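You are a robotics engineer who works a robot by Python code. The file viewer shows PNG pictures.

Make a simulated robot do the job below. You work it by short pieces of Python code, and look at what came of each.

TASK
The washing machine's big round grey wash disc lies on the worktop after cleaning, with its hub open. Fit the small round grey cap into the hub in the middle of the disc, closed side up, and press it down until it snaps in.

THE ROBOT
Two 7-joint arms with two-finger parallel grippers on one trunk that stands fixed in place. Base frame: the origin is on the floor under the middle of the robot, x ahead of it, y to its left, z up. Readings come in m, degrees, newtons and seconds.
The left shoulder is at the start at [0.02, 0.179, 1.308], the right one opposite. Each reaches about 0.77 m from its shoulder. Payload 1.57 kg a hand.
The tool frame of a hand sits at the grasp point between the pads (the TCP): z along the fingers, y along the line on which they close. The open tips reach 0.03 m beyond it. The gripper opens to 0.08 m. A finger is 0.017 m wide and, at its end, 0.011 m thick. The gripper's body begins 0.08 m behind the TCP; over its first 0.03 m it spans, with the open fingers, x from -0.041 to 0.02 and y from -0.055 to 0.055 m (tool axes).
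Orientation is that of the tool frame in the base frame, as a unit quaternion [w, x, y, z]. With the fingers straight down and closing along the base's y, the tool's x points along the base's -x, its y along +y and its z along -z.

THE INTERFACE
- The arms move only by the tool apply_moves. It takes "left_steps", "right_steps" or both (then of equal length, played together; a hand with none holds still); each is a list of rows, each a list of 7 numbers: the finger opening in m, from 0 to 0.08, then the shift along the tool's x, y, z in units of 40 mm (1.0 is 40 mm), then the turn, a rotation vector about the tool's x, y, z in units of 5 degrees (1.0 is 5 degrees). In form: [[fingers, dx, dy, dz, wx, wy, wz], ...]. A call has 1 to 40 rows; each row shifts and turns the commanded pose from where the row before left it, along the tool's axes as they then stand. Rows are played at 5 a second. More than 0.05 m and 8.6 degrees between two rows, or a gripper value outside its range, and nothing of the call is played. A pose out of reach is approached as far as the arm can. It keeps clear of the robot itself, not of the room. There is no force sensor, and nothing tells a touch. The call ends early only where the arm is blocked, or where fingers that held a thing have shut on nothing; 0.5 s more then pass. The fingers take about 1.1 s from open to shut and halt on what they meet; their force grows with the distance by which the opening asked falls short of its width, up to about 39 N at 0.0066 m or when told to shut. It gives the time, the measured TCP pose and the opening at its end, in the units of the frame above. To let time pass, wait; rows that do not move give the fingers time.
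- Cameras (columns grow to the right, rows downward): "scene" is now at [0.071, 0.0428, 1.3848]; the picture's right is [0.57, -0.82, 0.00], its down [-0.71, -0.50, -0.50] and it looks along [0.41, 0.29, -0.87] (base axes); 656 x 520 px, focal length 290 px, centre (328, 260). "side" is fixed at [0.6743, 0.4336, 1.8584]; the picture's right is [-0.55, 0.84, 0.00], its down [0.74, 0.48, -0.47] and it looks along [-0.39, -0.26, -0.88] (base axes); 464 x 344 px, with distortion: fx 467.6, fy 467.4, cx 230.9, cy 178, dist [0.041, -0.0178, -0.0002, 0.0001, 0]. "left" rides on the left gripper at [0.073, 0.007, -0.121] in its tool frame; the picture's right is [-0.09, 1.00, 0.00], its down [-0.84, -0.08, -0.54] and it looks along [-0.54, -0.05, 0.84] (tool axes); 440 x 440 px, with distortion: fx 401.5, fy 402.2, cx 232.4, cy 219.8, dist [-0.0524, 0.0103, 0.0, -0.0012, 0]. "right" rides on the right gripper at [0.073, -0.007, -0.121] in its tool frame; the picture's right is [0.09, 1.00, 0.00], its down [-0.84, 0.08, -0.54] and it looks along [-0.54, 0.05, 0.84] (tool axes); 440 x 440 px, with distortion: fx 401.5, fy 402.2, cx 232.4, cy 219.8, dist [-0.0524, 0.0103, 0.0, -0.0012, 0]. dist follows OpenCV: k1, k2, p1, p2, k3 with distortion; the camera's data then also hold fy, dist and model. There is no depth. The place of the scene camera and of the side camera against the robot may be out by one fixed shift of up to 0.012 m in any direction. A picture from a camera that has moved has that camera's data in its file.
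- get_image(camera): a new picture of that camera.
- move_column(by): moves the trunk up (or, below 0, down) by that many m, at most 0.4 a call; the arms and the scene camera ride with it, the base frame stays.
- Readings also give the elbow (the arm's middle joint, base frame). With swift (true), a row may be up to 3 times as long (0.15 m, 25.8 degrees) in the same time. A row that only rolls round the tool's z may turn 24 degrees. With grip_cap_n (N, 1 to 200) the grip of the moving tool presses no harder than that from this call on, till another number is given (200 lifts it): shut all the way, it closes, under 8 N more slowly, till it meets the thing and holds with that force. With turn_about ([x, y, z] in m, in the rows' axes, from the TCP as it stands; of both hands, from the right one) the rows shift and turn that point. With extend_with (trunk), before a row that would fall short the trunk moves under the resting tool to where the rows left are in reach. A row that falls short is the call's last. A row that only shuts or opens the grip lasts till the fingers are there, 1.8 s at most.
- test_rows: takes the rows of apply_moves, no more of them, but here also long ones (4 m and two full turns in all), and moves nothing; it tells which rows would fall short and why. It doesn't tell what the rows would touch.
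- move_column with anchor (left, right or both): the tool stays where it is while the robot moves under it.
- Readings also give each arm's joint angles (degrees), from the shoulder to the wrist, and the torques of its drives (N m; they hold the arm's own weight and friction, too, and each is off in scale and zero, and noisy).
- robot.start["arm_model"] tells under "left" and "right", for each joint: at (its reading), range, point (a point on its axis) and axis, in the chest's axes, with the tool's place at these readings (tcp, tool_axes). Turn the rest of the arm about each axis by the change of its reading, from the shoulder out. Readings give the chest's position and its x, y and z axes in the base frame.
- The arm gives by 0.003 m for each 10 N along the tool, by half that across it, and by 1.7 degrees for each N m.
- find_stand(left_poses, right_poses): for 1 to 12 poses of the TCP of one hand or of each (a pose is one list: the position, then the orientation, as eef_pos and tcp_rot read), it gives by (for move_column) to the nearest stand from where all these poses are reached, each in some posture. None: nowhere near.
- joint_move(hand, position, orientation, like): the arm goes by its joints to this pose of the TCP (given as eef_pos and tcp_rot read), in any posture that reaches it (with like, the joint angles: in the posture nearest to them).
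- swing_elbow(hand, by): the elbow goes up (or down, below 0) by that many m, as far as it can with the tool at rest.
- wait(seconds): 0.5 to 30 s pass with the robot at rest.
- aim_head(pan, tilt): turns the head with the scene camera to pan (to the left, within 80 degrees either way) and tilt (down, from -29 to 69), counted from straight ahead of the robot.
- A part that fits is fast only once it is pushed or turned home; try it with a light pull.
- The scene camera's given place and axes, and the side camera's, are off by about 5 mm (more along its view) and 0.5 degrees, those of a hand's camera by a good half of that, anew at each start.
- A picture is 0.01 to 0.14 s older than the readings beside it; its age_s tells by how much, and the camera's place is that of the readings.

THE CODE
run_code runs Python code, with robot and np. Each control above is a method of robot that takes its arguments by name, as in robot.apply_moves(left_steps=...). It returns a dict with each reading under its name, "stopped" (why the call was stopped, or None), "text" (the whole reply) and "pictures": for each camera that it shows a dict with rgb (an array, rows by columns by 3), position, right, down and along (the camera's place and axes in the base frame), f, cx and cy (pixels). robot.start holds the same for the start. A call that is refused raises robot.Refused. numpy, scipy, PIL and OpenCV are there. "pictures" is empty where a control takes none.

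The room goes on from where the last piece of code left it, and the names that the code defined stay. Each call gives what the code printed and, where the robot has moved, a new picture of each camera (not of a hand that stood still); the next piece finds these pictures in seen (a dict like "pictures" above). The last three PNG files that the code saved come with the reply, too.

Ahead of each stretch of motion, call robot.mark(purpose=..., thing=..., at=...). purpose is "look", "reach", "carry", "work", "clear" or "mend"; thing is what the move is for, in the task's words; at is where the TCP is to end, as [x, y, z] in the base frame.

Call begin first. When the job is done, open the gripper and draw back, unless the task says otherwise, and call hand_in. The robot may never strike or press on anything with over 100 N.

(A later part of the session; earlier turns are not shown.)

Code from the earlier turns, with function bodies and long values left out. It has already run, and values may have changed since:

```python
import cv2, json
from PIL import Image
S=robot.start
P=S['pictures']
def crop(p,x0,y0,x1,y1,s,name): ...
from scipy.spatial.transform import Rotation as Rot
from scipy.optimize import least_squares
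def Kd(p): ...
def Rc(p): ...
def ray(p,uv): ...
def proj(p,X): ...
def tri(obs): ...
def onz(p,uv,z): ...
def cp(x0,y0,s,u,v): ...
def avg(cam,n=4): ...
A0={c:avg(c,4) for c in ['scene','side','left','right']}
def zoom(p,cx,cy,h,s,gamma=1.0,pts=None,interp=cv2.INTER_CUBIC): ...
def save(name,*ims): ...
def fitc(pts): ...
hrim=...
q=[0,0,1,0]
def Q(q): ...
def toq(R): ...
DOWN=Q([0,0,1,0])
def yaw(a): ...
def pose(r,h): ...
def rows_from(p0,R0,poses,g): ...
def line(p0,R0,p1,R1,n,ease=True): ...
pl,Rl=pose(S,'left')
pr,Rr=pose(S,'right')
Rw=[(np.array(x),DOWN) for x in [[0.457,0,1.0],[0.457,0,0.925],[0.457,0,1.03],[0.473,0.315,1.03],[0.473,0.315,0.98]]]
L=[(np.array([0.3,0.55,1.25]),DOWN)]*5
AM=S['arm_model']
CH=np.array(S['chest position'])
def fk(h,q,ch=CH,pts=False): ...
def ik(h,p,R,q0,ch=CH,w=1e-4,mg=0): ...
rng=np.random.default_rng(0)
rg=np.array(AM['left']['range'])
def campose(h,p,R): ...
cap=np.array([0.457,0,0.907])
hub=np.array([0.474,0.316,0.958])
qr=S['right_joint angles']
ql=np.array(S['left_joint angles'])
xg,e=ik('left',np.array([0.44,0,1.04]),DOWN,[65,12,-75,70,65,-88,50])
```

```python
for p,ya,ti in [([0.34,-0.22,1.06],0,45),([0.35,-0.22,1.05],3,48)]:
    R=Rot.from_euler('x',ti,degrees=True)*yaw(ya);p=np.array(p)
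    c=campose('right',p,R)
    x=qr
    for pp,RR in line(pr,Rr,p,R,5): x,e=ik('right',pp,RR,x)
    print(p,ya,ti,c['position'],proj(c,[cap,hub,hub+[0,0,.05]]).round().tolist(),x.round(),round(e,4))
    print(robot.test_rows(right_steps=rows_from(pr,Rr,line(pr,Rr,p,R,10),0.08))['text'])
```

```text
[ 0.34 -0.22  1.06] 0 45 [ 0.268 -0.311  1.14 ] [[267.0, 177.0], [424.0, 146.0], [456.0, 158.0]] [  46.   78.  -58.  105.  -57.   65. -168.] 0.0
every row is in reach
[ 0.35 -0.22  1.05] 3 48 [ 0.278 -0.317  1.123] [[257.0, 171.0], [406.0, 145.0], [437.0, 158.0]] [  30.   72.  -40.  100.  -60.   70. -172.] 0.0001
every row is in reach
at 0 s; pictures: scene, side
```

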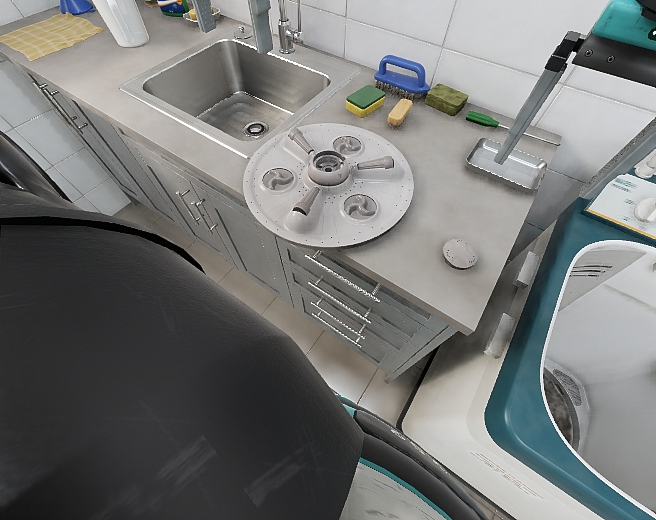

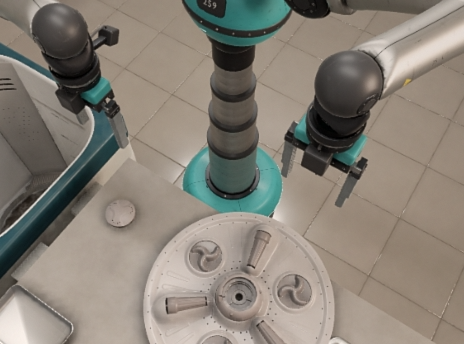

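```python
p=np.array([0.34,-0.22,1.06]);R=Rot.from_euler('x',45,degrees=True)*yaw(0)
robot.mark(purpose="clear",thing="room over the small round grey cap for the left hand",at=p.tolist())
r=robot.apply_moves(right_steps=rows_from(pr,Rr,line(pr,Rr,p,R,10),0.08));print(r['text'])
if not r['stopped']:
    robot.mark(purpose="reach",thing="small round grey cap",at=[0.445,0.0,1.06])
    try:
        r=robot.joint_move(hand='left',position=[0.445,0.0,1.06],orientation=[0,0,1,0],like=[74,14,-78,80,72,-96,62]);print(r['text'])
    except robot.Refused as e: print('refused',e)
```

```text
t: 2.5
left_eef_pos: [0.3276, 0.3554, 1.2555]
left_tcp_rot: [0.0, -0.001, 1.0, 0.0]
left_opening: 0.0799
left_joint angles: [-10.8, 116.2, 22.6, 104.3, 117.5, -93.1, 22.8]
left_joint torques: [6.37, 9.55, 4.97, -2.39, 0.03, 0.03, -0.03]
left_elbow: [0.0689, 0.4374, 1.4335]
right_eef_pos: [0.3405, -0.2214, 1.061]
right_tcp_rot: [0.002, 0.002, 0.925, 0.381]
right_opening: 0.0799
right_joint angles: [44.4, 78.1, -57.1, 105.5, -57.3, 65.2, -167.7]
right_joint torques: [6.89, 6.55, 5.89, -0.29, 0.6, -0.32, -0.12]
right_elbow: [0.0877, -0.4584, 1.2583]
right joints allow a turn about the tool's z of: [340.0, 0.0]
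trunk travel left (down, up): [-0.361, 0.209]
chest position: [0.0007, -0.001, 1.3063]
chest axes: [[1.0, 0.0, 0.0], [0.0, 1.0, -0.0001], [0.0, 0.0001, 1.0]]
head pan, tilt: [35.0, 60.0]
t: 6.5
left_eef_pos: [0.4453, -0.0003, 1.0608]
left_tcp_rot: [0.002, 0.003, 1.0, 0.0]
left_opening: 0.0799
left_joint angles: [76.2, 15.0, -77.0, 81.2, 75.2, -96.9, 63.6]
left_joint torques: [13.13, -0.36, 5.54, 0.49, 0.12, 0.01, 0.01]
left_elbow: [0.3026, 0.2267, 1.2455]
right_eef_pos: [0.3405, -0.2216, 1.0585]
right_tcp_rot: [0.002, 0.002, 0.925, 0.381]
right_opening: 0.0799
right_joint angles: [44.4, 77.9, -57.2, 105.3, -57.4, 65.0, -167.8]
right_joint torques: [7.96, 6.6, 5.77, 0.09, 0.52, -0.2, -0.06]
right_elbow: [0.0902, -0.4609, 1.2585]
trunk travel left (down, up): [-0.361, 0.209]
chest position: [0.0006, -0.0004, 1.3074]
chest axes: [[1.0, 0.0, 0.0], [0.0, 1.0, 0.0], [0.0, 0.0, 1.0]]
head pan, tilt: [35.0, 60.0]
at 6 s; pictures: scene, right, left, side
```

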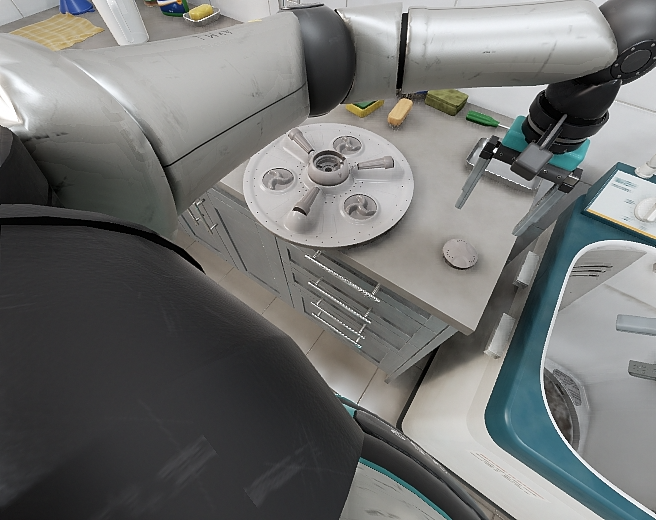

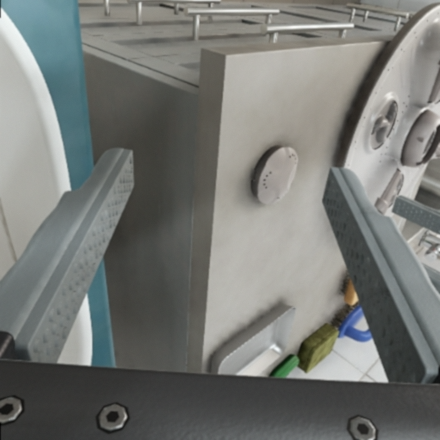

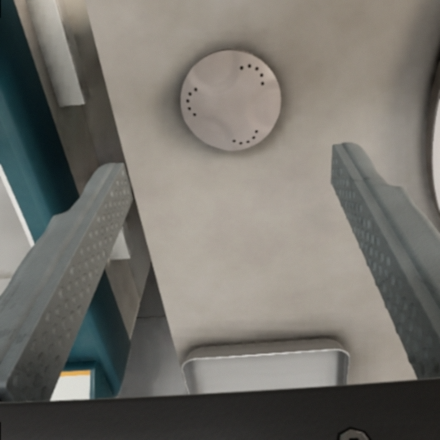

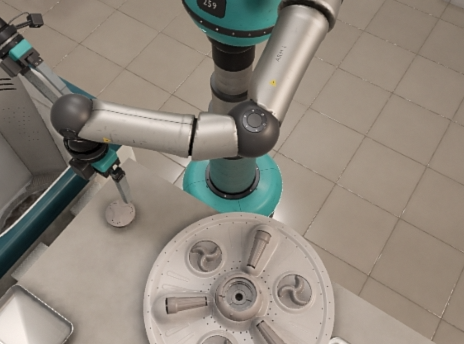

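```python
r1=r
A1={c:avg(c,4) for c in ['scene','side','left','right']}
save('a.png',zoom(A1['right'],275,175,40,12,0.7))
save('b.png',zoom(A1['left'],231,100,60,8))
save('c.png',zoom(A1['right'],215,55,24,12),zoom(A1['right'],410,140,36,8))
```

```text
at 6 s; pictures: a.png, b.png, c.png
```

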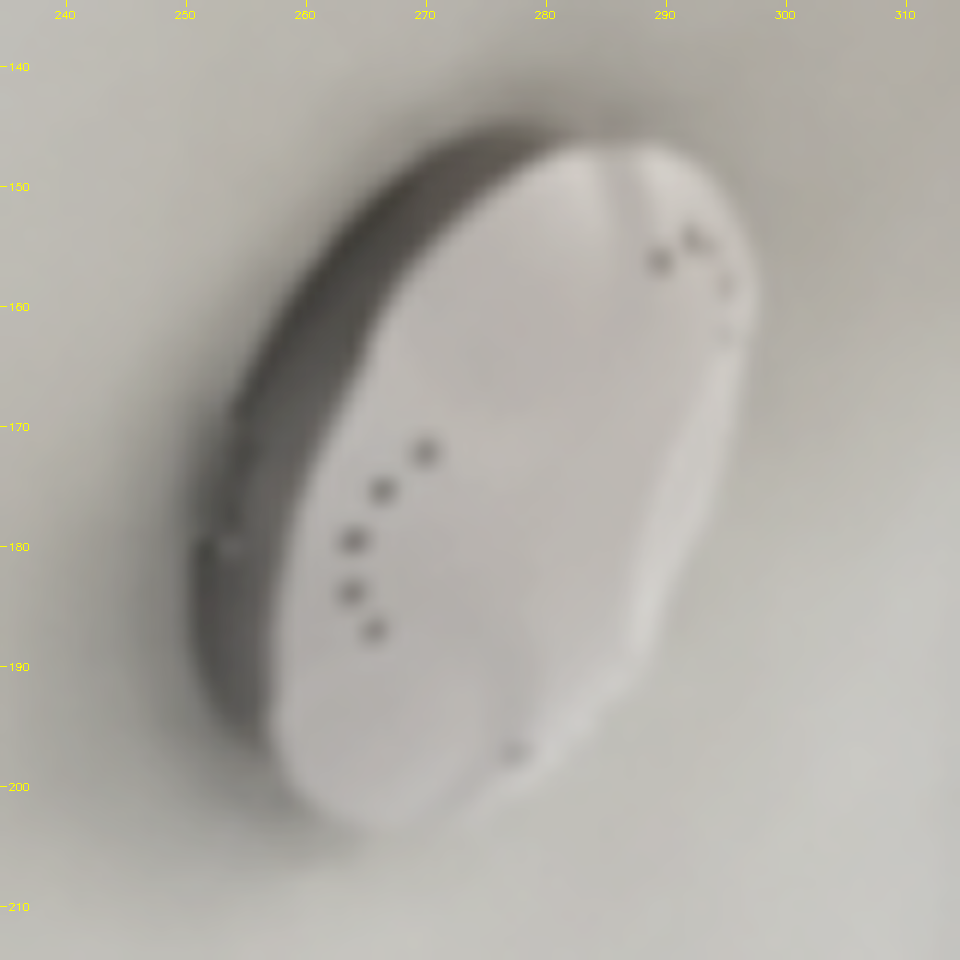

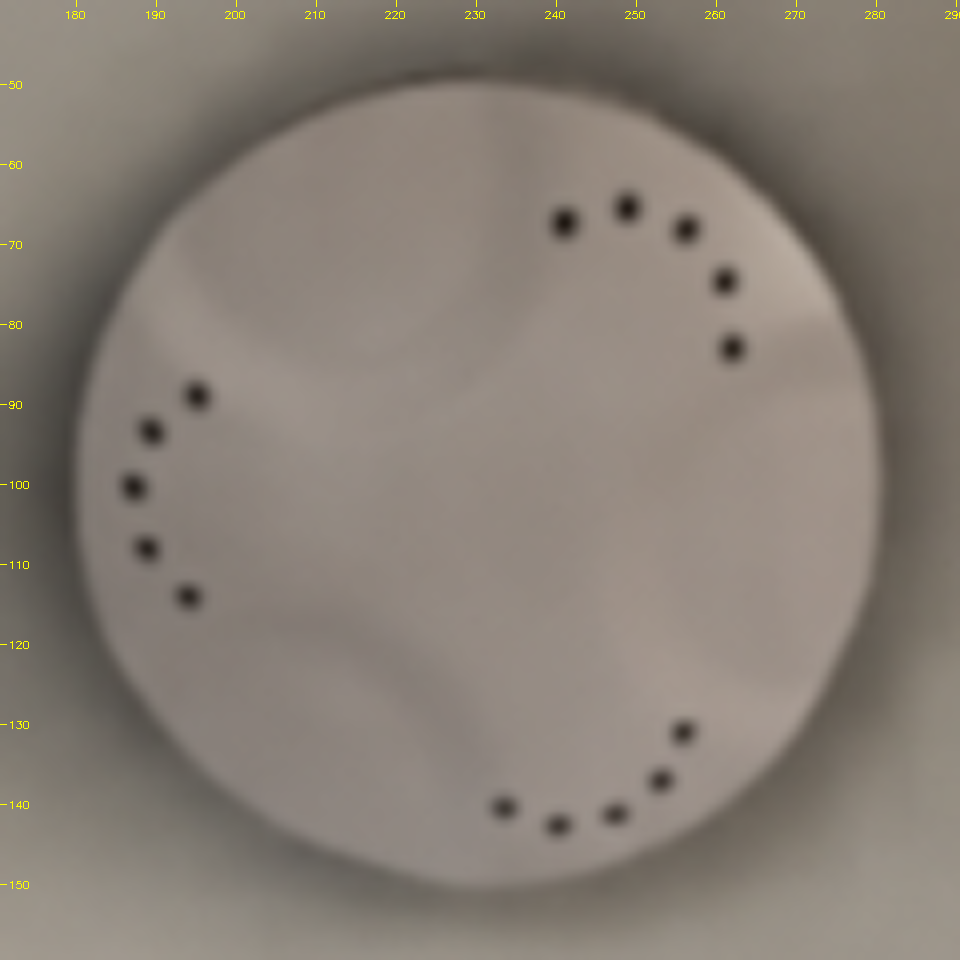

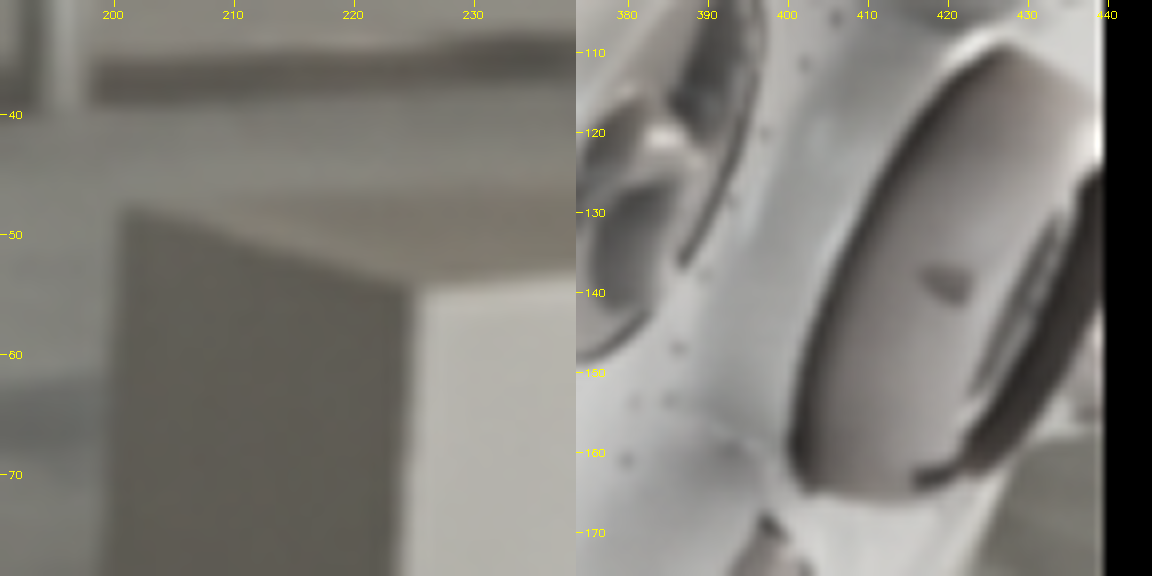

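```python
np.set_printoptions(precision=4,suppress=True,linewidth=160)
def dot(p,uv,h=3):
    g=p['rgb'].astype(float).mean(2)
    for it in range(2):
        x,y=int(round(uv[0])),int(round(uv[1]));w=g[y-h:y+h+1,x-h:x+h+1]
        yy,xx=np.mgrid[y-h:y+h+1,x-h:x+h+1]
        bg=np.percentile(w,70);d=np.clip(bg-w-0.3*(bg-w.min()),0,None)*((xx-uv[0])**2+(yy-uv[1])**2<=(h+.3)**2)
        uv=((d*xx).sum()/d.sum(),(d*yy).sum()/d.sum())
    return np.array(uv)
dl=[(195,89),(189.5,93.5),(187,100.3),(189,108),(194,114),(241,67),(249,65.5),(256.3,68),(261,74.6),(262,83),(256,131),(253,137),(247.5,141),(240,142.5),(233.5,140.5)]
dl1=np.array([dot(A1['left'],u) for u in dl])
dr0=np.array([dot(A0['right'],cp(200,70,6,u-480,v),2) for u,v in [(604,187),(578,199),(563,224),(563,254),(578,279),(791,143),(821,141),(847,156),(860,182),(857,213),(798,388),(783,410),(758,422),(731,421),(706,409)]])
dr1=np.array([dot(A1['right'],u,2) for u in [(270,172.2),(266.5,175.4),(264,179.6),(263.8,183.9),(265.7,187),(289.5,156.3)]])
for i in range(6):
    print(tri([(A0['right'],dr0[i]),(A1['right'],dr1[i])]),tri([(A1['left'],dl1[i]),(A1['right'],dr1[i])]))
print(tri([(A0['scene'],(474.2,331)),(A0['side'],(128.2,156.8)),(A1['right'],(225.3,54.5))]))
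rimL=[(180,100),(183,84),(190,69),(200,59),(214,52),(230,49.2),(246,51.5),(260,58.5),(271,70),(278,84),(280.8,100),(278,116),(270,131),(260,141),(246,148.2),(232,150.3),(216,147.5),(200,140),(190,130),(183,116)]
for z in [0.905,0.91,0.915]:
    print(z,fitc([onz(A1['left'],u,z) for u in rimL]),np.mean([onz(A1['left'],u,z+0.002) for u in dl1],0))
# worktop right edge
def edgeu(p,v,u0,h=6):
    g=p['rgb'].astype(float).mean(2)[v,u0-h:u0+h+1];d=np.abs(np.diff(g));d=np.clip(d-0.3*d.max(),0,None)
    return u0-h+.5+(d*np.arange(len(d))).sum()/d.sum()
E={'r0':(A0['right'],[(edgeu(A0['right'],v,161),v) for v in (30,100,180,260)]),'r1':(A1['right'],[(edgeu(A1['right'],v,u),v) for u,v in ((224,70),(218,150),(212,230))]),'l1':(A1['left'],[(edgeu(A1['left'],v,u),v) for u,v in ((100,60),(116,125),(150,255))])}
for z in [0.89,0.895,0.9]:
    for k,(p,us) in E.items(): print(z,k,[onz(p,u,z)[:2] for u in us])
```

```text
(array([ 0.4411, -0.0218,  0.9246]), [np.float64(0.4), np.float64(0.4)]) (array([ 0.439 , -0.0239,  0.9261]), [np.float64(1.1), np.float64(1.1)])
(array([ 0.4436, -0.0258,  0.9239]), [np.float64(0.5), np.float64(0.5)]) (array([ 0.4416, -0.028 ,  0.9255]), [np.float64(1.1), np.float64(1.1)])
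(array([ 0.448 , -0.0279,  0.9232]), [np.float64(0.4), np.float64(0.4)]) (array([ 0.4459, -0.0301,  0.9249]), [np.float64(0.9), np.float64(0.9)])
(array([ 0.4528, -0.0276,  0.9235]), [np.float64(0.4), np.float64(0.4)]) (array([ 0.4508, -0.0297,  0.9252]), [np.float64(0.9), np.float64(0.9)])
(array([ 0.4568, -0.0248,  0.9243]), [np.float64(0.5), np.float64(0.5)]) (array([ 0.4549, -0.0269,  0.9258]), [np.float64(0.9), np.float64(0.9)])
(array([0.4312, 0.0074, 0.9243]), [np.float64(0.5), np.float64(0.5)]) (array([0.4292, 0.0059, 0.9255]), [np.float64(1.6), np.float64(1.6)])
(array([ 0.331 , -0.0781,  0.9024]), [np.float64(3.1), np.float64(3.6), np.float64(2.5)])
0.905 [ 0.4551 -0.0029  0.0351  0.0002] [ 0.4559 -0.0031  0.907 ]
0.91 [ 0.4537 -0.0027  0.0345  0.0002] [ 0.4543 -0.0029  0.912 ]
0.915 [ 0.4522 -0.0026  0.0338  0.0002] [ 0.4528 -0.0027  0.917 ]
0.89 r0 [array([ 0.3871, -0.0838]), array([ 0.4555, -0.0844]), array([ 0.5499, -0.0846]), array([ 0.6695, -0.0843])]
0.89 r1 [array([ 0.3469, -0.0622]), array([ 0.4208, -0.0621]), array([ 0.5134, -0.0621])]
0.89 l1 [array([ 0.4205, -0.0915]), array([ 0.4679, -0.0913]), array([ 0.5922, -0.091 ])]
0.895 r0 [array([ 0.3864, -0.0831]), array([ 0.454 , -0.0837]), array([ 0.5473, -0.0838]), array([ 0.6654, -0.0836])]
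0.895 r1 [array([ 0.3453, -0.0672]), array([ 0.4178, -0.0671]), array([ 0.5085, -0.0671])]
0.895 l1 [array([ 0.4197, -0.0898]), array([ 0.4662, -0.0896]), array([ 0.5885, -0.0894])]
0.9 r0 [array([ 0.3857, -0.0823]), array([ 0.4525, -0.0829]), array([ 0.5446, -0.0831]), array([ 0.6614, -0.0828])]
0.9 r1 [array([ 0.3438, -0.0722]), array([ 0.4147, -0.0721]), array([ 0.5036, -0.0721])]
0.9 l1 [array([ 0.4189, -0.0881]), array([ 0.4646, -0.088 ]), array([ 0.5847, -0.0877])]
at 6 s; pictures: none, as the robot has not moved
```

```python
def go(p,R,g,n,cur,test=False,**kw):
    p0,R0=pose(cur,'left');rows=rows_from(p0,R0,line(p0,R0,np.array(p),R,n),g)
    if test: return robot.test_rows(left_steps=rows)['text']
    r=robot.apply_moves(left_steps=rows,**kw);brief(r);return r
def brief(r):
    print('t',r['t'],'stopped',r['stopped'])
    for k in ['left_eef_pos','left_tcp_rot','left_opening','left_joint angles','left_joint torques','chest position']: print(' ',k,r[k])
p0,R0=pose(r1,'left')
L=[(np.array(x),DOWN) for x in [[0.452,-0.002,0.975],[0.452,-0.002,0.94],[0.452,0,1.03],[0.473,0.315,1.05],[0.473,0.315,0.98]]]
t=robot.test_rows(left_steps=rows_from(p0,R0,L,0.08))['text'];print(t)
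if 'every row' in t:
    robot.mark(purpose="reach",thing="small round grey cap",at=[0.452,-0.002,0.945])
    r2=go([0.452,-0.002,0.975],DOWN,0.08,5,r1)
    A2={c:avg(c,4) for c in ['scene','side','left','right']}
    save('a.png',zoom(A2['right'],295,175,60,8,0.8))
    Image.fromarray(cv2.resize(A2['left']['rgb'],None,fx=2.5,fy=2.5,interpolation=cv2.INTER_CUBIC)).save('b.png')
```

```text
every row is in reach
t 8.0 stopped None
  left_eef_pos [0.4505, -0.0011, 0.9757]
  left_tcp_rot [-0.001, -0.004, 1.0, -0.001]
  left_opening 0.0799
  left_joint angles [69.0, 12.7, -82.0, 73.1, 69.6, -87.1, 59.8]
  left_joint torques [12.54, -0.15, 4.79, 1.27, 0.13, 0.05, 0.04]
  chest position [0.0003, 0.0004, 1.3084]
at 8 s; pictures: scene, left, side, a.png, b.png
```

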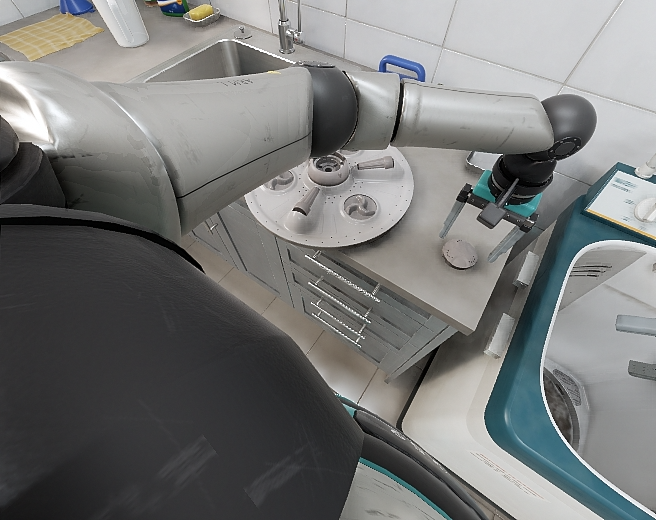

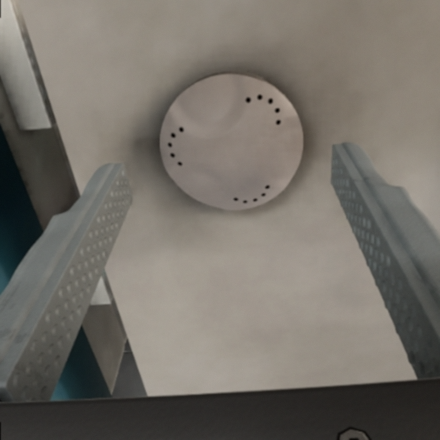

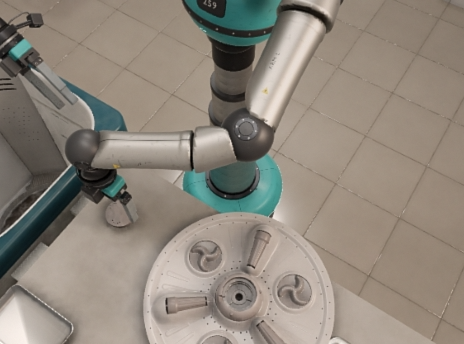

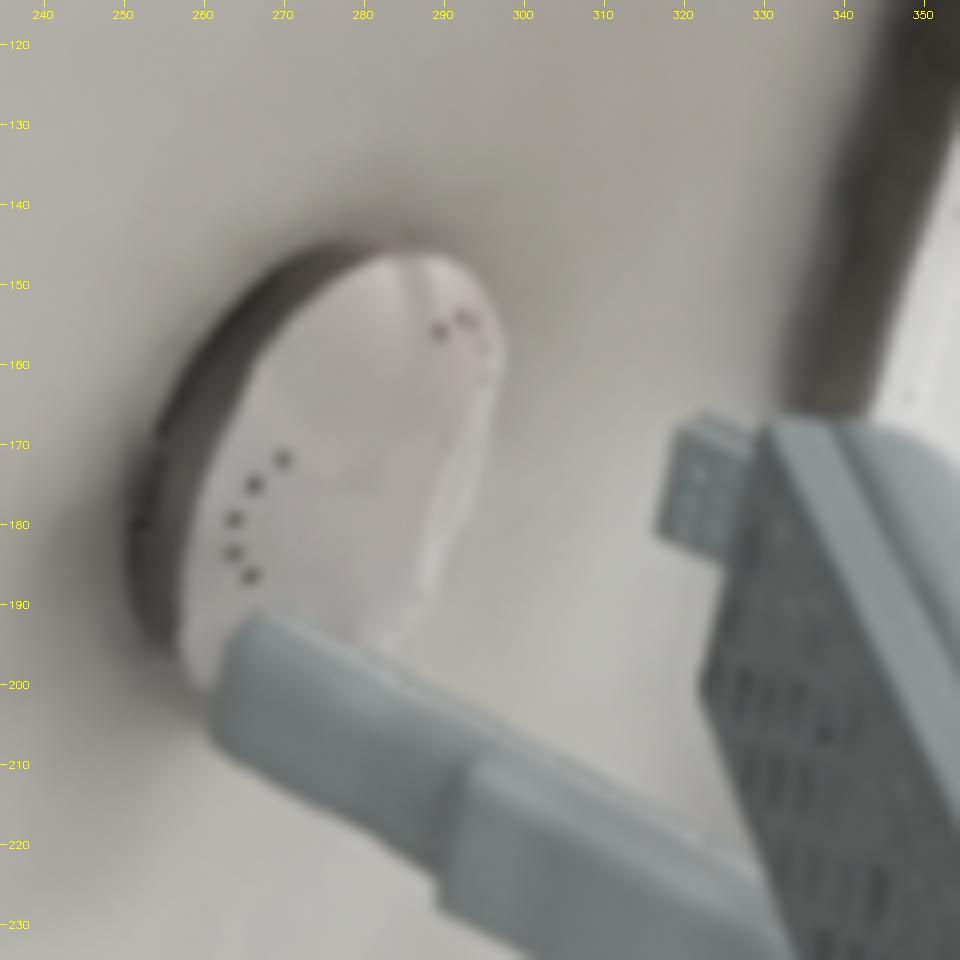

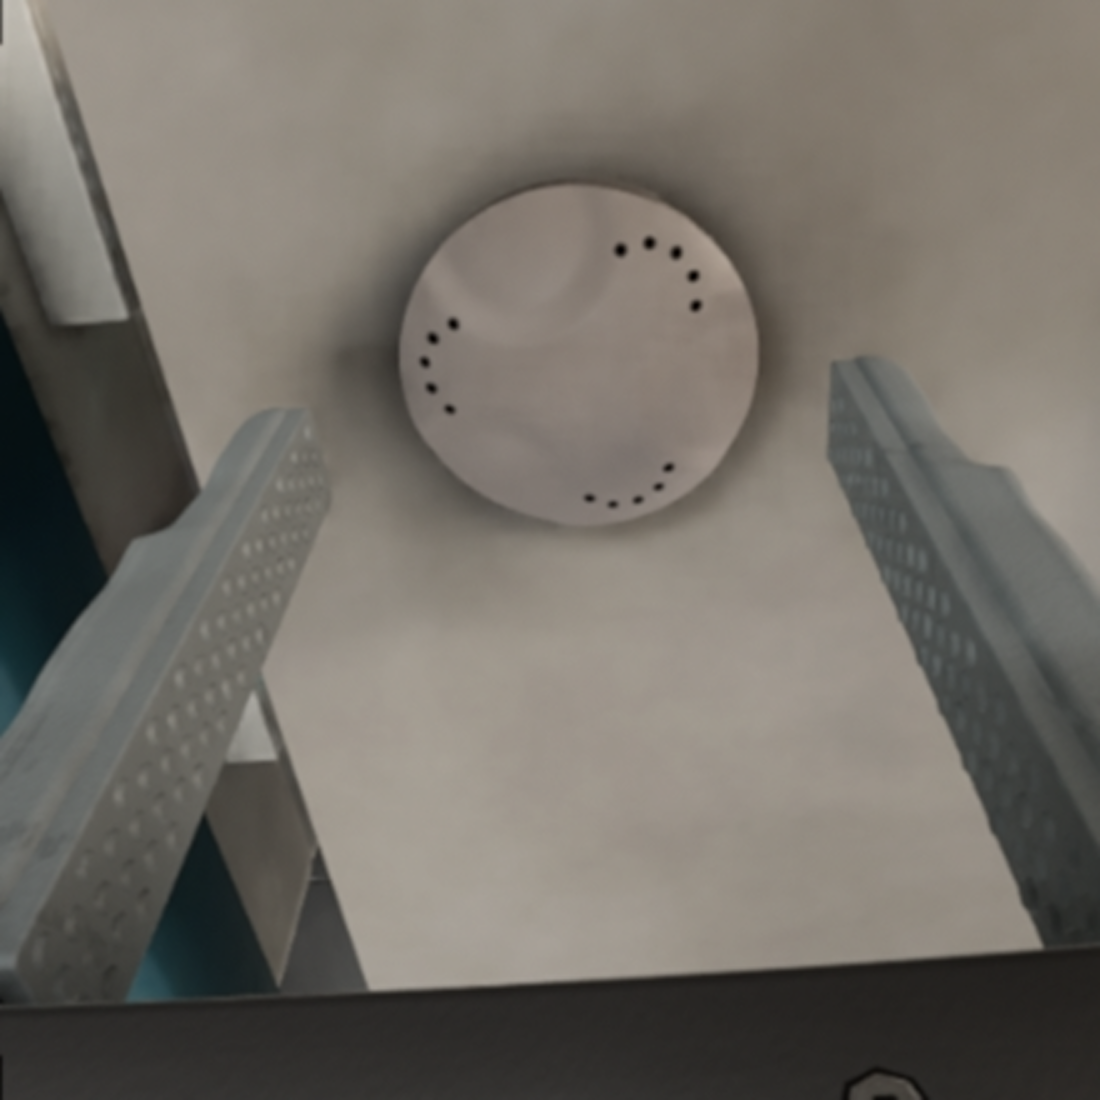

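```python
def g25(u,v): return ((u+.5)/2.5-.5,(v+.5)/2.5-.5)
dl2=np.array([dot(A2['left'],g25(*u),4) for u in [(453,323),(433,338),(424,361),(431,387),(449,409),(620,249),(649,243),(676,252),(693,275),(695,305),(669,467),(658,487),(638,499),(612,504),(589,498)]])
dr2=np.array([dot(A2['right'],u,2) for u in dr1])
p2,R2=pose(r2,'left')
tips=np.array([[0.0085,0.04,0.03],[-0.0085,0.04,0.03],[0.0085,-0.04,0.03],[-0.0085,-0.04,0.03]])
TW=p2+R2.apply(tips)
print(TW);print(proj(A2['left'],TW),proj(A2['right'],TW))
save('a.png',zoom(A2['left'],120,185,30,10,0.8,[proj(A2['left'],TW)]),zoom(A2['left'],340,165,30,10,0.8,[proj(A2['left'],TW)]))
print(tri([(A2['left'],(332.5,144.5)),(A2['right'],(319.3,167.8))]),tri([(A2['left'],(330.6,180.5)),(A2['right'],(316.2,181.2))]))
for i in range(6): print(tri([(A2['left'],dl2[i]),(A2['right'],dr2[i])]),tri([(A2['left'],dl2[i]),(A1['left'],dl1[i])]))
for z in [0.92,0.925,0.93]:
    a=np.array([onz(A1['left'],u,z) for u in dl1]);b=np.array([onz(A2['left'],u,z) for u in dl2]);c=np.array([onz(A0['right'],u,z) for u in dr0])
    print(z,[(x.mean(0)[:2],round(np.linalg.norm(x-x.mean(0),axis=1).mean(),5)) for x in (a,b,c)])
```

```text
[[ 0.4416  0.0388  0.9456]
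 [ 0.4586  0.0389  0.9456]
 [ 0.4423 -0.0412  0.9458]
 [ 0.4593 -0.0411  0.9458]]
[[335.3982 143.2559]
 [333.7426 181.4119]
 [136.5657 160.7386]
 [145.3067 197.1877]] [[321.6441 164.8859]
 [318.4284 179.0724]
 [273.3751 186.4743]
 [270.8624 202.0376]]
(array([0.444 , 0.0378, 0.9441]), [np.float64(1.2), np.float64(1.2)]) (array([0.4603, 0.0378, 0.9439]), [np.float64(1.2), np.float64(1.2)])
(array([ 0.4386, -0.0248,  0.9267]), [np.float64(1.2), np.float64(1.2)]) (array([ 0.4374, -0.0239,  0.9272]), [np.float64(0.5), np.float64(0.5)])
(array([ 0.441 , -0.0289,  0.9262]), [np.float64(1.2), np.float64(1.2)]) (array([ 0.44  , -0.028 ,  0.9265]), [np.float64(0.6), np.float64(0.6)])
(array([ 0.4455, -0.0312,  0.9255]), [np.float64(1.1), np.float64(1.1)]) (array([ 0.4441, -0.03  ,  0.9269]), [np.float64(0.6), np.float64(0.6)])
(array([ 0.4503, -0.0307,  0.9257]), [np.float64(1.0), np.float64(1.0)]) (array([ 0.4493, -0.0297,  0.9266]), [np.float64(0.6), np.float64(0.6)])
(array([ 0.4542, -0.0278,  0.9267]), [np.float64(0.8), np.float64(0.8)]) (array([ 0.4533, -0.0269,  0.9275]), [np.float64(0.6), np.float64(0.6)])
(array([0.4288, 0.0051, 0.926 ]), [np.float64(1.7), np.float64(1.7)]) (array([0.4294, 0.006 , 0.9177]), [np.float64(0.4), np.float64(0.4)])
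0.92 [(array([ 0.4519, -0.0026]), np.float64(0.02663)), (array([ 0.4523, -0.0036]), np.float64(0.02713)), (array([ 0.4541, -0.0009]), np.float64(0.02572))]
0.925 [(array([ 0.4504, -0.0025]), np.float64(0.02612)), (array([ 0.4502, -0.0034]), np.float64(0.02636)), (array([ 0.4525, -0.0012]), np.float64(0.02539))]
0.93 [(array([ 0.4489, -0.0023]), np.float64(0.02561)), (array([ 0.448 , -0.0032]), np.float64(0.02558)), (array([ 0.4508, -0.0014]), np.float64(0.02506))]
at 8 s; pictures: a.png
```

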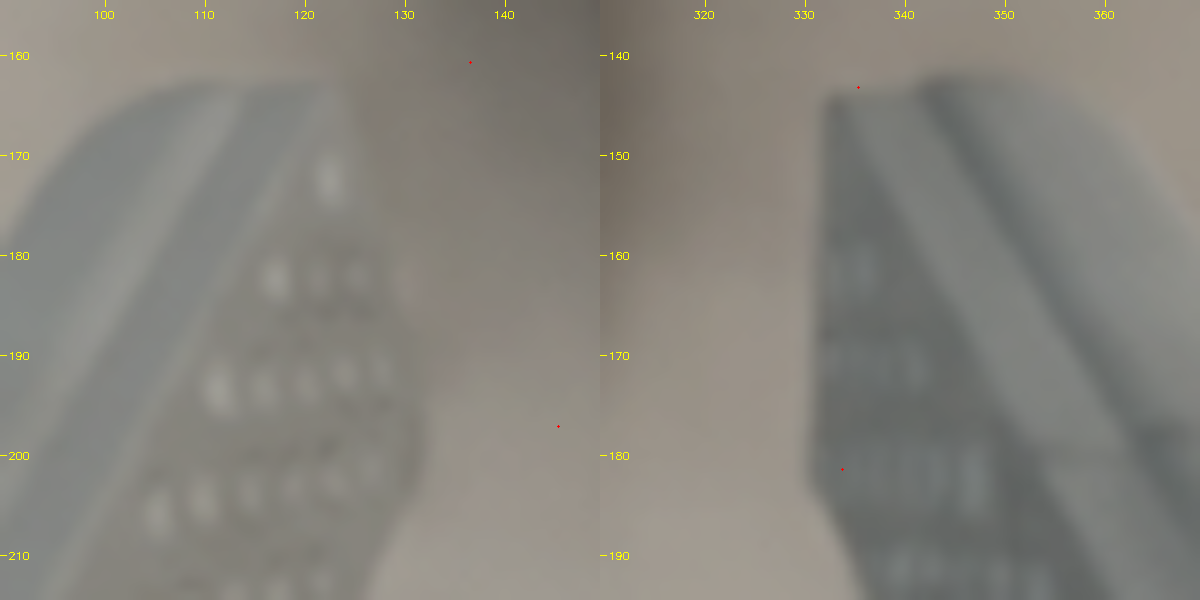

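```python
save('a.png',zoom(A2['right'],125,170,30,10,0.8),zoom(A2['right'],335,185,30,10,0.8))
save('b.png',zoom(A1['scene'],462,200,16,14),zoom(A1['scene'],520,227,16,14),zoom(A1['right'],405,208,16,14))
for k in ['left','right']:
    p_,R_=pose(r2,k);print(k,proj(A2[k],p_+R_.apply(tips)))
p_,R_=pose(r1,'left');print(proj(A1['scene'],p_+R_.apply(tips)),proj(A1['right'],p_+R_.apply(tips)))
for A,r in [(A0,S),(A1,r1),(A2,r2)]:
    for k in ['left','right']:
        p_,R_=pose(r,k);print(k,R_.inv().apply(A[k]['position']-p_),R_.inv().apply(A[k]['along']),R_.inv().apply(A[k]['right']))
    print(A['scene']['position'],A['scene']['along'],A['right']['position'],A['right']['along'])
print(dr1-dr2)
```

```text
left [[335.3982 143.2559]
 [333.7426 181.4119]
 [136.5657 160.7386]
 [145.3067 197.1877]]
right [[328.1204 156.2198]
 [319.6678 191.9838]
 [134.0516 139.2884]
 [135.5092 176.7962]]
[[463.3967 208.3015]
 [467.555  201.5195]
 [514.4183 232.4284]
 [517.9969 224.911 ]] [[397.4205 193.9984]
 [392.0035 209.3758]
 [354.3877 222.0336]
 [349.2165 239.0493]]
left [ 0.0719  0.0058 -0.1214] [-0.5405 -0.0519  0.8397] [-0.0924  0.9957  0.0021]
right [ 0.072  -0.0073 -0.1209] [-0.5386  0.0496  0.8411] [ 0.0901  0.996  -0.0011]
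[0.071  0.0428 1.3848] [ 0.4097  0.2871 -0.8659] [ 0.3279 -0.0206  1.3109] [ 0.5385  0.0507 -0.8411]
left [ 0.0722  0.006  -0.1215] [-0.5383 -0.0478  0.8415] [-0.0885  0.9961 -0.0001]
right [ 0.0723 -0.006  -0.1238] [-0.5396  0.0508  0.8403] [ 0.0925  0.9957 -0.0009]
[0.071  0.0428 1.3845] [ 0.4097  0.287  -0.8659] [ 0.2675 -0.3127  1.142 ] [ 0.5441  0.6251 -0.5596]
left [ 0.0721  0.0047 -0.1194] [-0.5382 -0.0493  0.8413] [-0.094   0.9956 -0.0017]
right [ 0.0724 -0.006  -0.1238] [-0.54    0.0508  0.8401] [ 0.0927  0.9957 -0.0006]
[0.071  0.0428 1.3855] [ 0.4096  0.287  -0.8659] [ 0.2675 -0.3129  1.1424] [ 0.5445  0.6249 -0.5594]
[[ 0.11    0.2755]
 [ 0.065   0.2527]
 [ 0.2502  0.0606]
 [ 0.1784  0.2665]
 [-0.1356  0.5374]
 [ 0.044   0.2457]]
at 8 s; pictures: a.png, b.png
```

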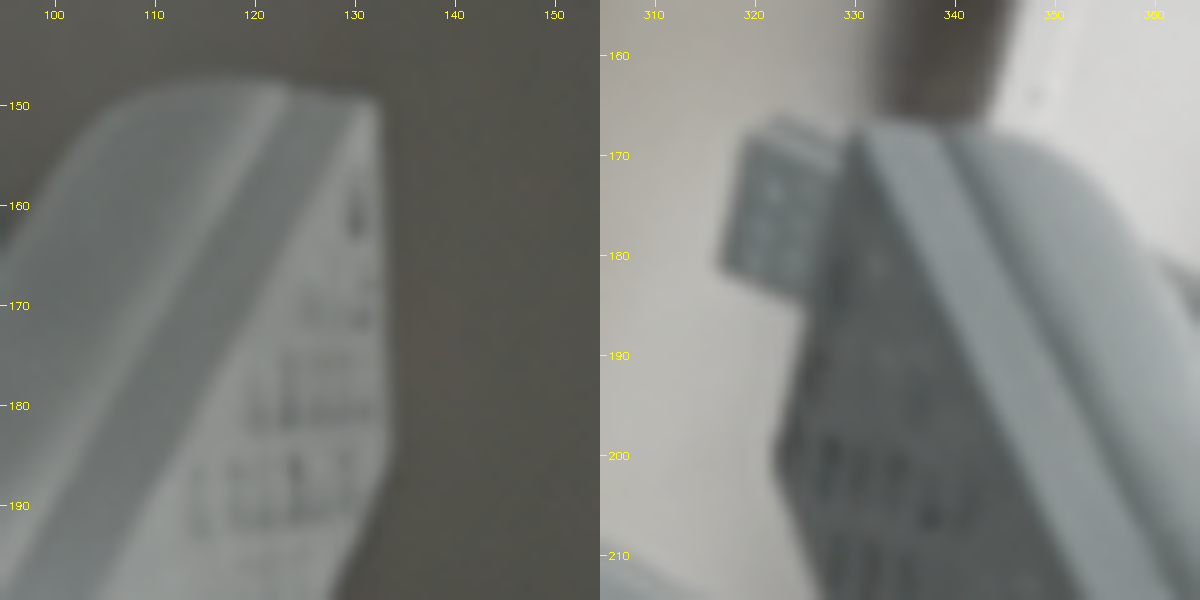

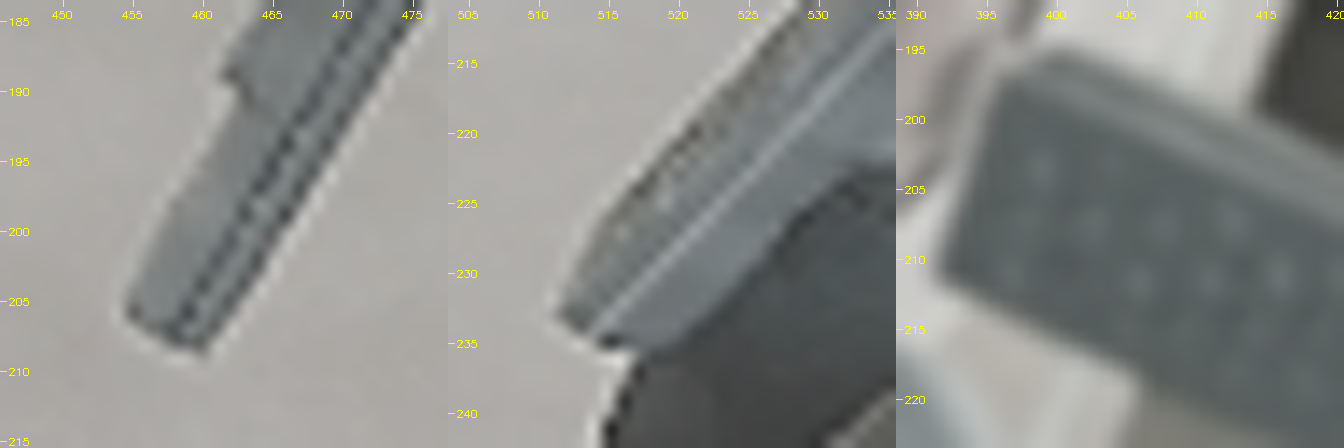

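```python
MP={'left':np.array([0.073,0.007,-0.121]),'right':np.array([0.073,-0.007,-0.121])}
MR={k:Rot.from_matrix(np.mean([(pose(r,k)[1].inv()*Rot.from_matrix(Rc(A[k]))).as_matrix() for A,r in [(A0,S),(A1,r1),(A2,r2)]],0)) for k in MP}
def tcp(p,k='left'):
    R=Rot.from_matrix(Rc(p))*MR[k].inv();return p['position']-R.apply(MP[k]),R
def dev(R): return np.degrees((R*DOWN.inv()).as_rotvec())
for A in (A0,A1,A2):
    for k in MP: a,b=tcp(A[k],k);print(k,a,dev(b))
def corr(p,e):
    o=dict(p);R=Rc(p);o['position']=p['position']+R@e[:3];R2_=R@Rot.from_rotvec(e[3:6]).as_matrix()
    o['right'],o['down'],o['along']=R2_.T;return o
ftL=np.array([(332,144.3),(330.2,182.5),(123.8,162.7),(132.7,199)]);ftR=np.array([(330,166.8),(321.7,201.7),(132,149.5),(133.8,185.7)])
obs=[]
for i in range(15):
    obs+=[('left',A1,i,dl1[i],.3),('left',A2,i,dl2[i],.3),('right',A0,i,dr0[i],.3)]
for i in range(6): obs.append(('right',A2,i,dr2[i],.3))
obs+=[('scene',A0,15,(474.2,331),.6),('side',A0,15,(128.2,156.8),.6),('right',A1,15,(225.3,54.5),.5)]
obs+=[('scene',A0,16,(327.9,169.5),.5),('left',A0,16,(210.2,175.7),.4),('side',A0,16,cp(209,265,8,240,256),.4)]
for i,u in [(0,(469,261)),(1,(471,261.5)),(2,(473,260.5)),(3,(474,258.7)),(4,(473,256)),(5,(452,257)),(6,(449,256)),(7,(447,254.5)),(8,(447,252)),(9,(448,250)),(10,(457,241)),(14,(465.7,243))]: obs.append(('scene',A0,i,u,.6))
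for i,u in [(14,(112,220)),(11,(117,222.8)),(10,(119,222)),(9,(130,212.3)),(8,(132,211)),(6,(131,207))]: pass
def fit(obs,ext,X0,show=True):
    cams=['left','right','scene','side']
    def f(x):
        E={k:x[6*i:6*i+6] for i,k in enumerate(cams)};ft=x[24:28];X=x[28:].reshape(-1,3);res=[]
        T=np.array([[ft[0]+ft[3],ft[1],ft[2]],[-ft[0]+ft[3],ft[1],ft[2]],[ft[0]+ft[3],-ft[1],ft[2]],[-ft[0]+ft[3],-ft[1],ft[2]]])
        for k in cams:
            s=np.array([.003,.003,.005,.005,.005,.005]) if k in MP else np.array([.009,.009,.012,.009,.009,.009]);res.append(E[k]/s)
        res.append((ft-[.0085,.04,.03,0])/[.0005,.0005,.0007,.0003])
        for k,u in (('left',ftL),('right',ftR)):
            a,b=tcp(A2[k],k);res.append(((proj(corr(A2[k],E[k]),a+b.apply(T))-u)/0.8).ravel())
        for k,A,i,u,s in ext:
            a,b=tcp(A['left']);res.append((proj(corr(A[k],E[k]),a+b.apply(T[i]))[0]-u)/s)
        cache={}
        for k,A,i,u,s in obs:
            key=(k,id(A))
            if key not in cache: cache[key]=proj(corr(A[k],E[k]),X)
            res.append((cache[key][i]-u)/s)
        return np.concatenate(res)
    x0=np.r_[np.zeros(24),[.0085,.04,.03,0],X0.ravel()]
    s=least_squares(f,x0,x_scale=0.001,loss='soft_l1',f_scale=2)
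    x=s.x;sd=np.sqrt(np.diag(np.linalg.inv(s.jac.T@s.jac)))
    E={k:x[6*i:6*i+6] for i,k in enumerate(cams)}
    if show: print('rms',np.sqrt(np.mean(s.fun**2)),E,x[24:28],'sd',sd[28:31],s.fun[28:44+2*len(ext)].round(1))
    return E,x[24:28],x[28:].reshape(-1,3)
ext=[('right',A2,0,(319.1,168),.6),('right',A2,1,(316.1,181.4),.6),('right',A1,0,(396,196.8),.6),('right',A1,1,(391.2,211.5),.6),('scene',A1,0,(460.2,208.8),.7),('scene',A1,2,(511,233.3),.7)]
X0=np.array([onz(A2['left'],u,0.925) for u in dl2]+[[0.331,-0.08,0.91],[0.473,0.319,0.945]])
E,ft,X=fit(obs,ext,X0)
print(X,X[:15].mean(0))
```

```text
left [0.3289 0.3538 1.256 ] [-0.1239 -0.1053  0.0701]
right [ 0.4008 -0.0136  1.1898] [0.0067 0.0616 0.0207]
left [ 0.446  -0.0011  1.0612] [ 0.0178 -0.1699 -0.1669]
right [ 0.3412 -0.2229  1.0612] [44.7746 -0.2661 -0.2027]
left [ 0.4513 -0.0033  0.974 ] [-0.0088  0.1607  0.3259]
right [ 0.3412 -0.2231  1.0617] [44.7635 -0.2991 -0.2024]
rms 0.5139016952725008 {'left': array([ 0.0032, -0.0004,  0.0081,  0.0093, -0.0106, -0.0035]), 'right': array([ 0.0021, -0.0027, -0.0005, -0.    , -0.0063, -0.0041]), 'scene': array([ 0.001 , -0.0014, -0.002 , -0.0047,  0.0072, -0.0025]), 'side': array([-0.0017, -0.0073,  0.0151,  0.0047, -0.0002, -0.002 ])} [ 0.0083  0.0407  0.0315 -0.    ] sd [0.0004 0.0002 0.0005] [-0.4  0.   0.1  0.4 -0.3 -1.1  0.3 -0.9  0.1  0.2  0.1 -0.4  0.4  0.1  0.1 -0.1  0.  -0.  -0.2  0.5  1.2  1.8  0.4  2.  -0.5 -0.3 -0.1 -0.3]
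[[ 0.4382 -0.0227  0.924 ]
 [ 0.4407 -0.0267  0.9233]
 [ 0.4451 -0.0289  0.9227]
 [ 0.4499 -0.0285  0.9229]
 [ 0.4537 -0.0257  0.924 ]
 [ 0.4283  0.0065  0.9236]
 [ 0.4276  0.0113  0.9233]
 [ 0.4298  0.0157  0.9223]
 [ 0.4337  0.0183  0.9232]
 [ 0.4385  0.0185  0.924 ]
 [ 0.4693  0.0126  0.9226]
 [ 0.4737  0.0106  0.9216]
 [ 0.4762  0.0066  0.9216]
 [ 0.4764  0.0018  0.9222]
 [ 0.4742 -0.0025  0.9232]
 [ 0.3262 -0.0826  0.9096]
 [ 0.4654  0.3128  0.9429]] [ 0.4504 -0.0022  0.923 ]
at 8 s; pictures: none, as the robot has not moved
```

```python
def C(p,k): return corr(p,E[k])
for z in [0.919,0.921]: print(fitc([onz(C(A1['left'],'left'),u,z) for u in rimL]))
cc=np.array([0.4505,-0.0022])
def oncyl(p,uv,c,rad,far=False):
    o,d=ray(p,uv);oo=o[:2]-c;a=d[:2]@d[:2];b=2*oo@d[:2];k=oo@oo-rad**2;D=b*b-4*a*k
    t=(-b+(1 if far else -1)*np.sqrt(max(D,0)))/(2*a);Xx=o+t*d
    return round(float(np.degrees(np.arctan2(*(Xx[:2]-c)[::-1])))),round(float(Xx[2]),4)
pc=C(A1['right'],'right')
print('top',[oncyl(pc,u,cc,0.032) for u in [(276,150),(268,158),(264,166),(260,175),(257.5,185),(257,193)]])
print('bot',[oncyl(pc,u,cc,0.032) for u in [(270,147.5),(263,153.5),(258,160),(254,168),(250.5,181),(250.5,189)]])
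def circ(c,r,z,n=72): t=np.linspace(0,2*np.pi,n,endpoint=False);return np.c_[c[0]+r*np.cos(t),c[1]+r*np.sin(t),np.full(n,z)]
save('a.png',zoom(pc,275,175,40,12,0.6,[proj(pc,circ(cc,.032,z)) for z in (0.9205,0.912,0.91)]))
for z in [0.962,0.966,0.97]:
    for k in hrim: print(z,k,fitc([onz(C(A0[k],k),uv,z) for uv in hrim[k]]))
```

```text
[ 0.4503 -0.0022  0.0323  0.0002]
[ 0.4497 -0.0021  0.0321  0.0002]
top [(-165, 0.9179), (-142, 0.9183), (-126, 0.9196), (-109, 0.9198), (-89, 0.9198), (-71, 0.9192)]
bot [(-164, 0.9103), (-146, 0.9099), (-131, 0.9098), (-115, 0.91), (-90, 0.9101), (-72, 0.9102)]
0.962 scene [0.4696 0.3153 0.0326 0.0005]
0.962 left [0.4682 0.3128 0.0333 0.0003]
0.966 scene [0.4659 0.3127 0.0323 0.0005]
0.966 left [0.4662 0.3133 0.033  0.0003]
0.97 scene [0.4621 0.3101 0.0319 0.0005]
0.97 left [0.4642 0.3138 0.0326 0.0003]
at 8 s; pictures: a.png
```

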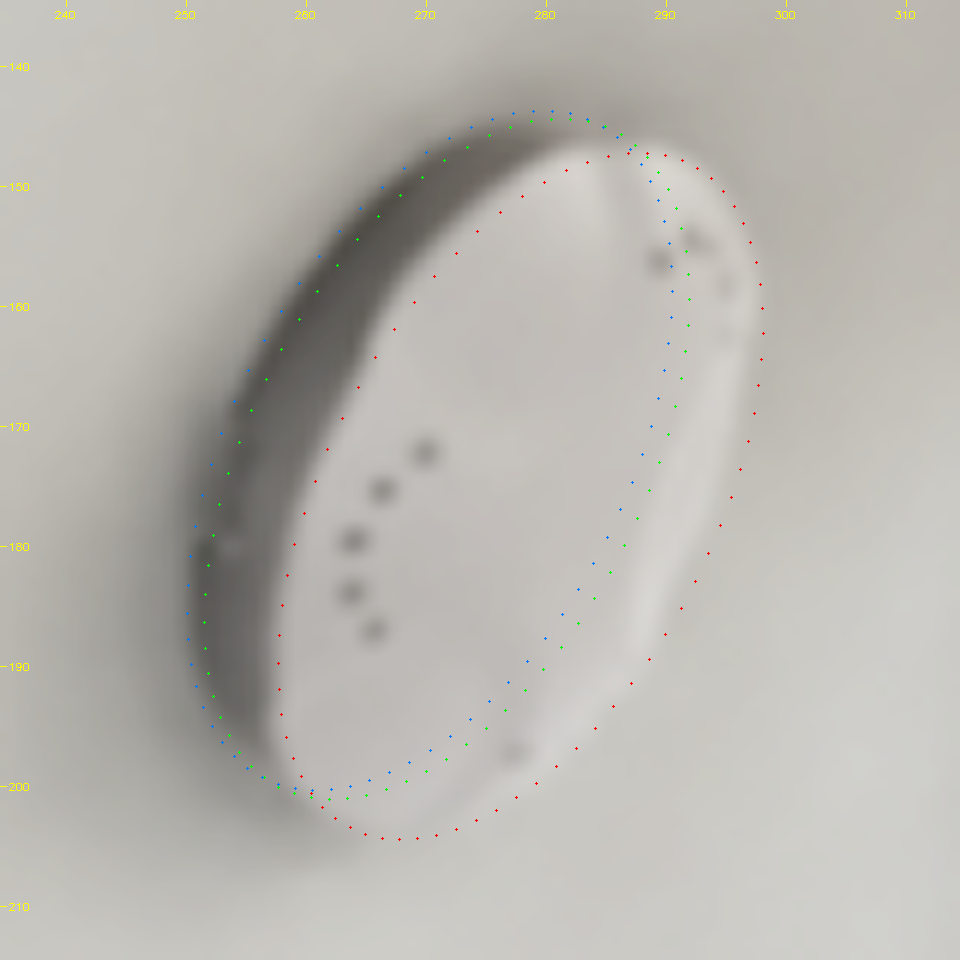

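```python
def go(p,R,g,n,frm,test=False,**kw):
    p0,R0=frm;rows=rows_from(p0,R0,line(p0,R0,np.array(p),R,n),g)
    if test: return robot.test_rows(left_steps=rows)['text']
    r=robot.apply_moves(left_steps=rows,**kw);brief(r);return r
robot.mark(purpose="reach",thing="small round grey cap",at=[0.4504,-0.0022,0.945])
r3=go([0.4504,-0.0022,0.9448],DOWN,[0.08,0.076,0.076],3,tcp(A2['left']))
A3={c:avg(c,3) for c in ['left','right']}
def pnp(p,Xw,uv):
    s=least_squares(lambda e:(proj(corr(p,e),Xw)-uv).ravel(),np.zeros(6),x_scale=.001);return corr(p,s.x),s.x,np.std(s.fun)
def capfit(p,guess,h=4):
    # pose of the cap (dots, as they lay on the worktop) in the tool frame
    a,b=tcp(p);c=C(p,'left')
    W=lambda x: a+b.apply(x[:3]+(Rot.from_rotvec(x[3:])*DOWN.inv()).apply(DOTS))
    uv=np.array([dot(p,dot(p,u,h+2),h) for u in proj(c,W(guess))])
    s=least_squares(lambda x:(proj(c,W(x))-uv).ravel(),guess,x_scale=.001)
    print('cap base centre in tool',s.x[:3],'rot',np.degrees(s.x[3:]),'res',np.std(s.fun));return s.x,uv
DOTS=X[:15]-np.array([0.4504,-0.0022,0.910])
capfit(A2['left'],np.array([0.001,0.001,0.064,0,0,0]))
g3,uv3=capfit(A3['left'],np.array([0,0,0.0352,0,0,0]))
a,b=tcp(A3['left']);print(a,dev(b))
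save('a.png',zoom(A3['right'],275,175,48,10,0.7))
```

```text
t 8.9 stopped None
  left_eef_pos [0.4508, -0.0005, 0.944]
  left_tcp_rot [-0.002, 0.001, 1.0, -0.001]
  left_opening 0.0759
  left_joint angles [66.3, 11.7, -83.0, 69.7, 67.7, -83.9, 57.8]
  left_joint torques [12.89, -0.89, 4.7, 1.31, -0.01, 0.05, 0.02]
  chest position [0.0003, 0.0003, 1.3084]
cap base centre in tool [0.0006 0.0011 0.0642] rot [ 0.056  -0.3195  0.3813] res 0.031268695720366946
cap base centre in tool [0.0001 0.001  0.035 ] rot [-0.0425 -0.4135 -0.1248] res 0.07422933120110266
[ 0.4504 -0.0015  0.9453] [ 0.1022  0.1718 -0.0352]
at 9 s; pictures: scene, left, side, a.png
```

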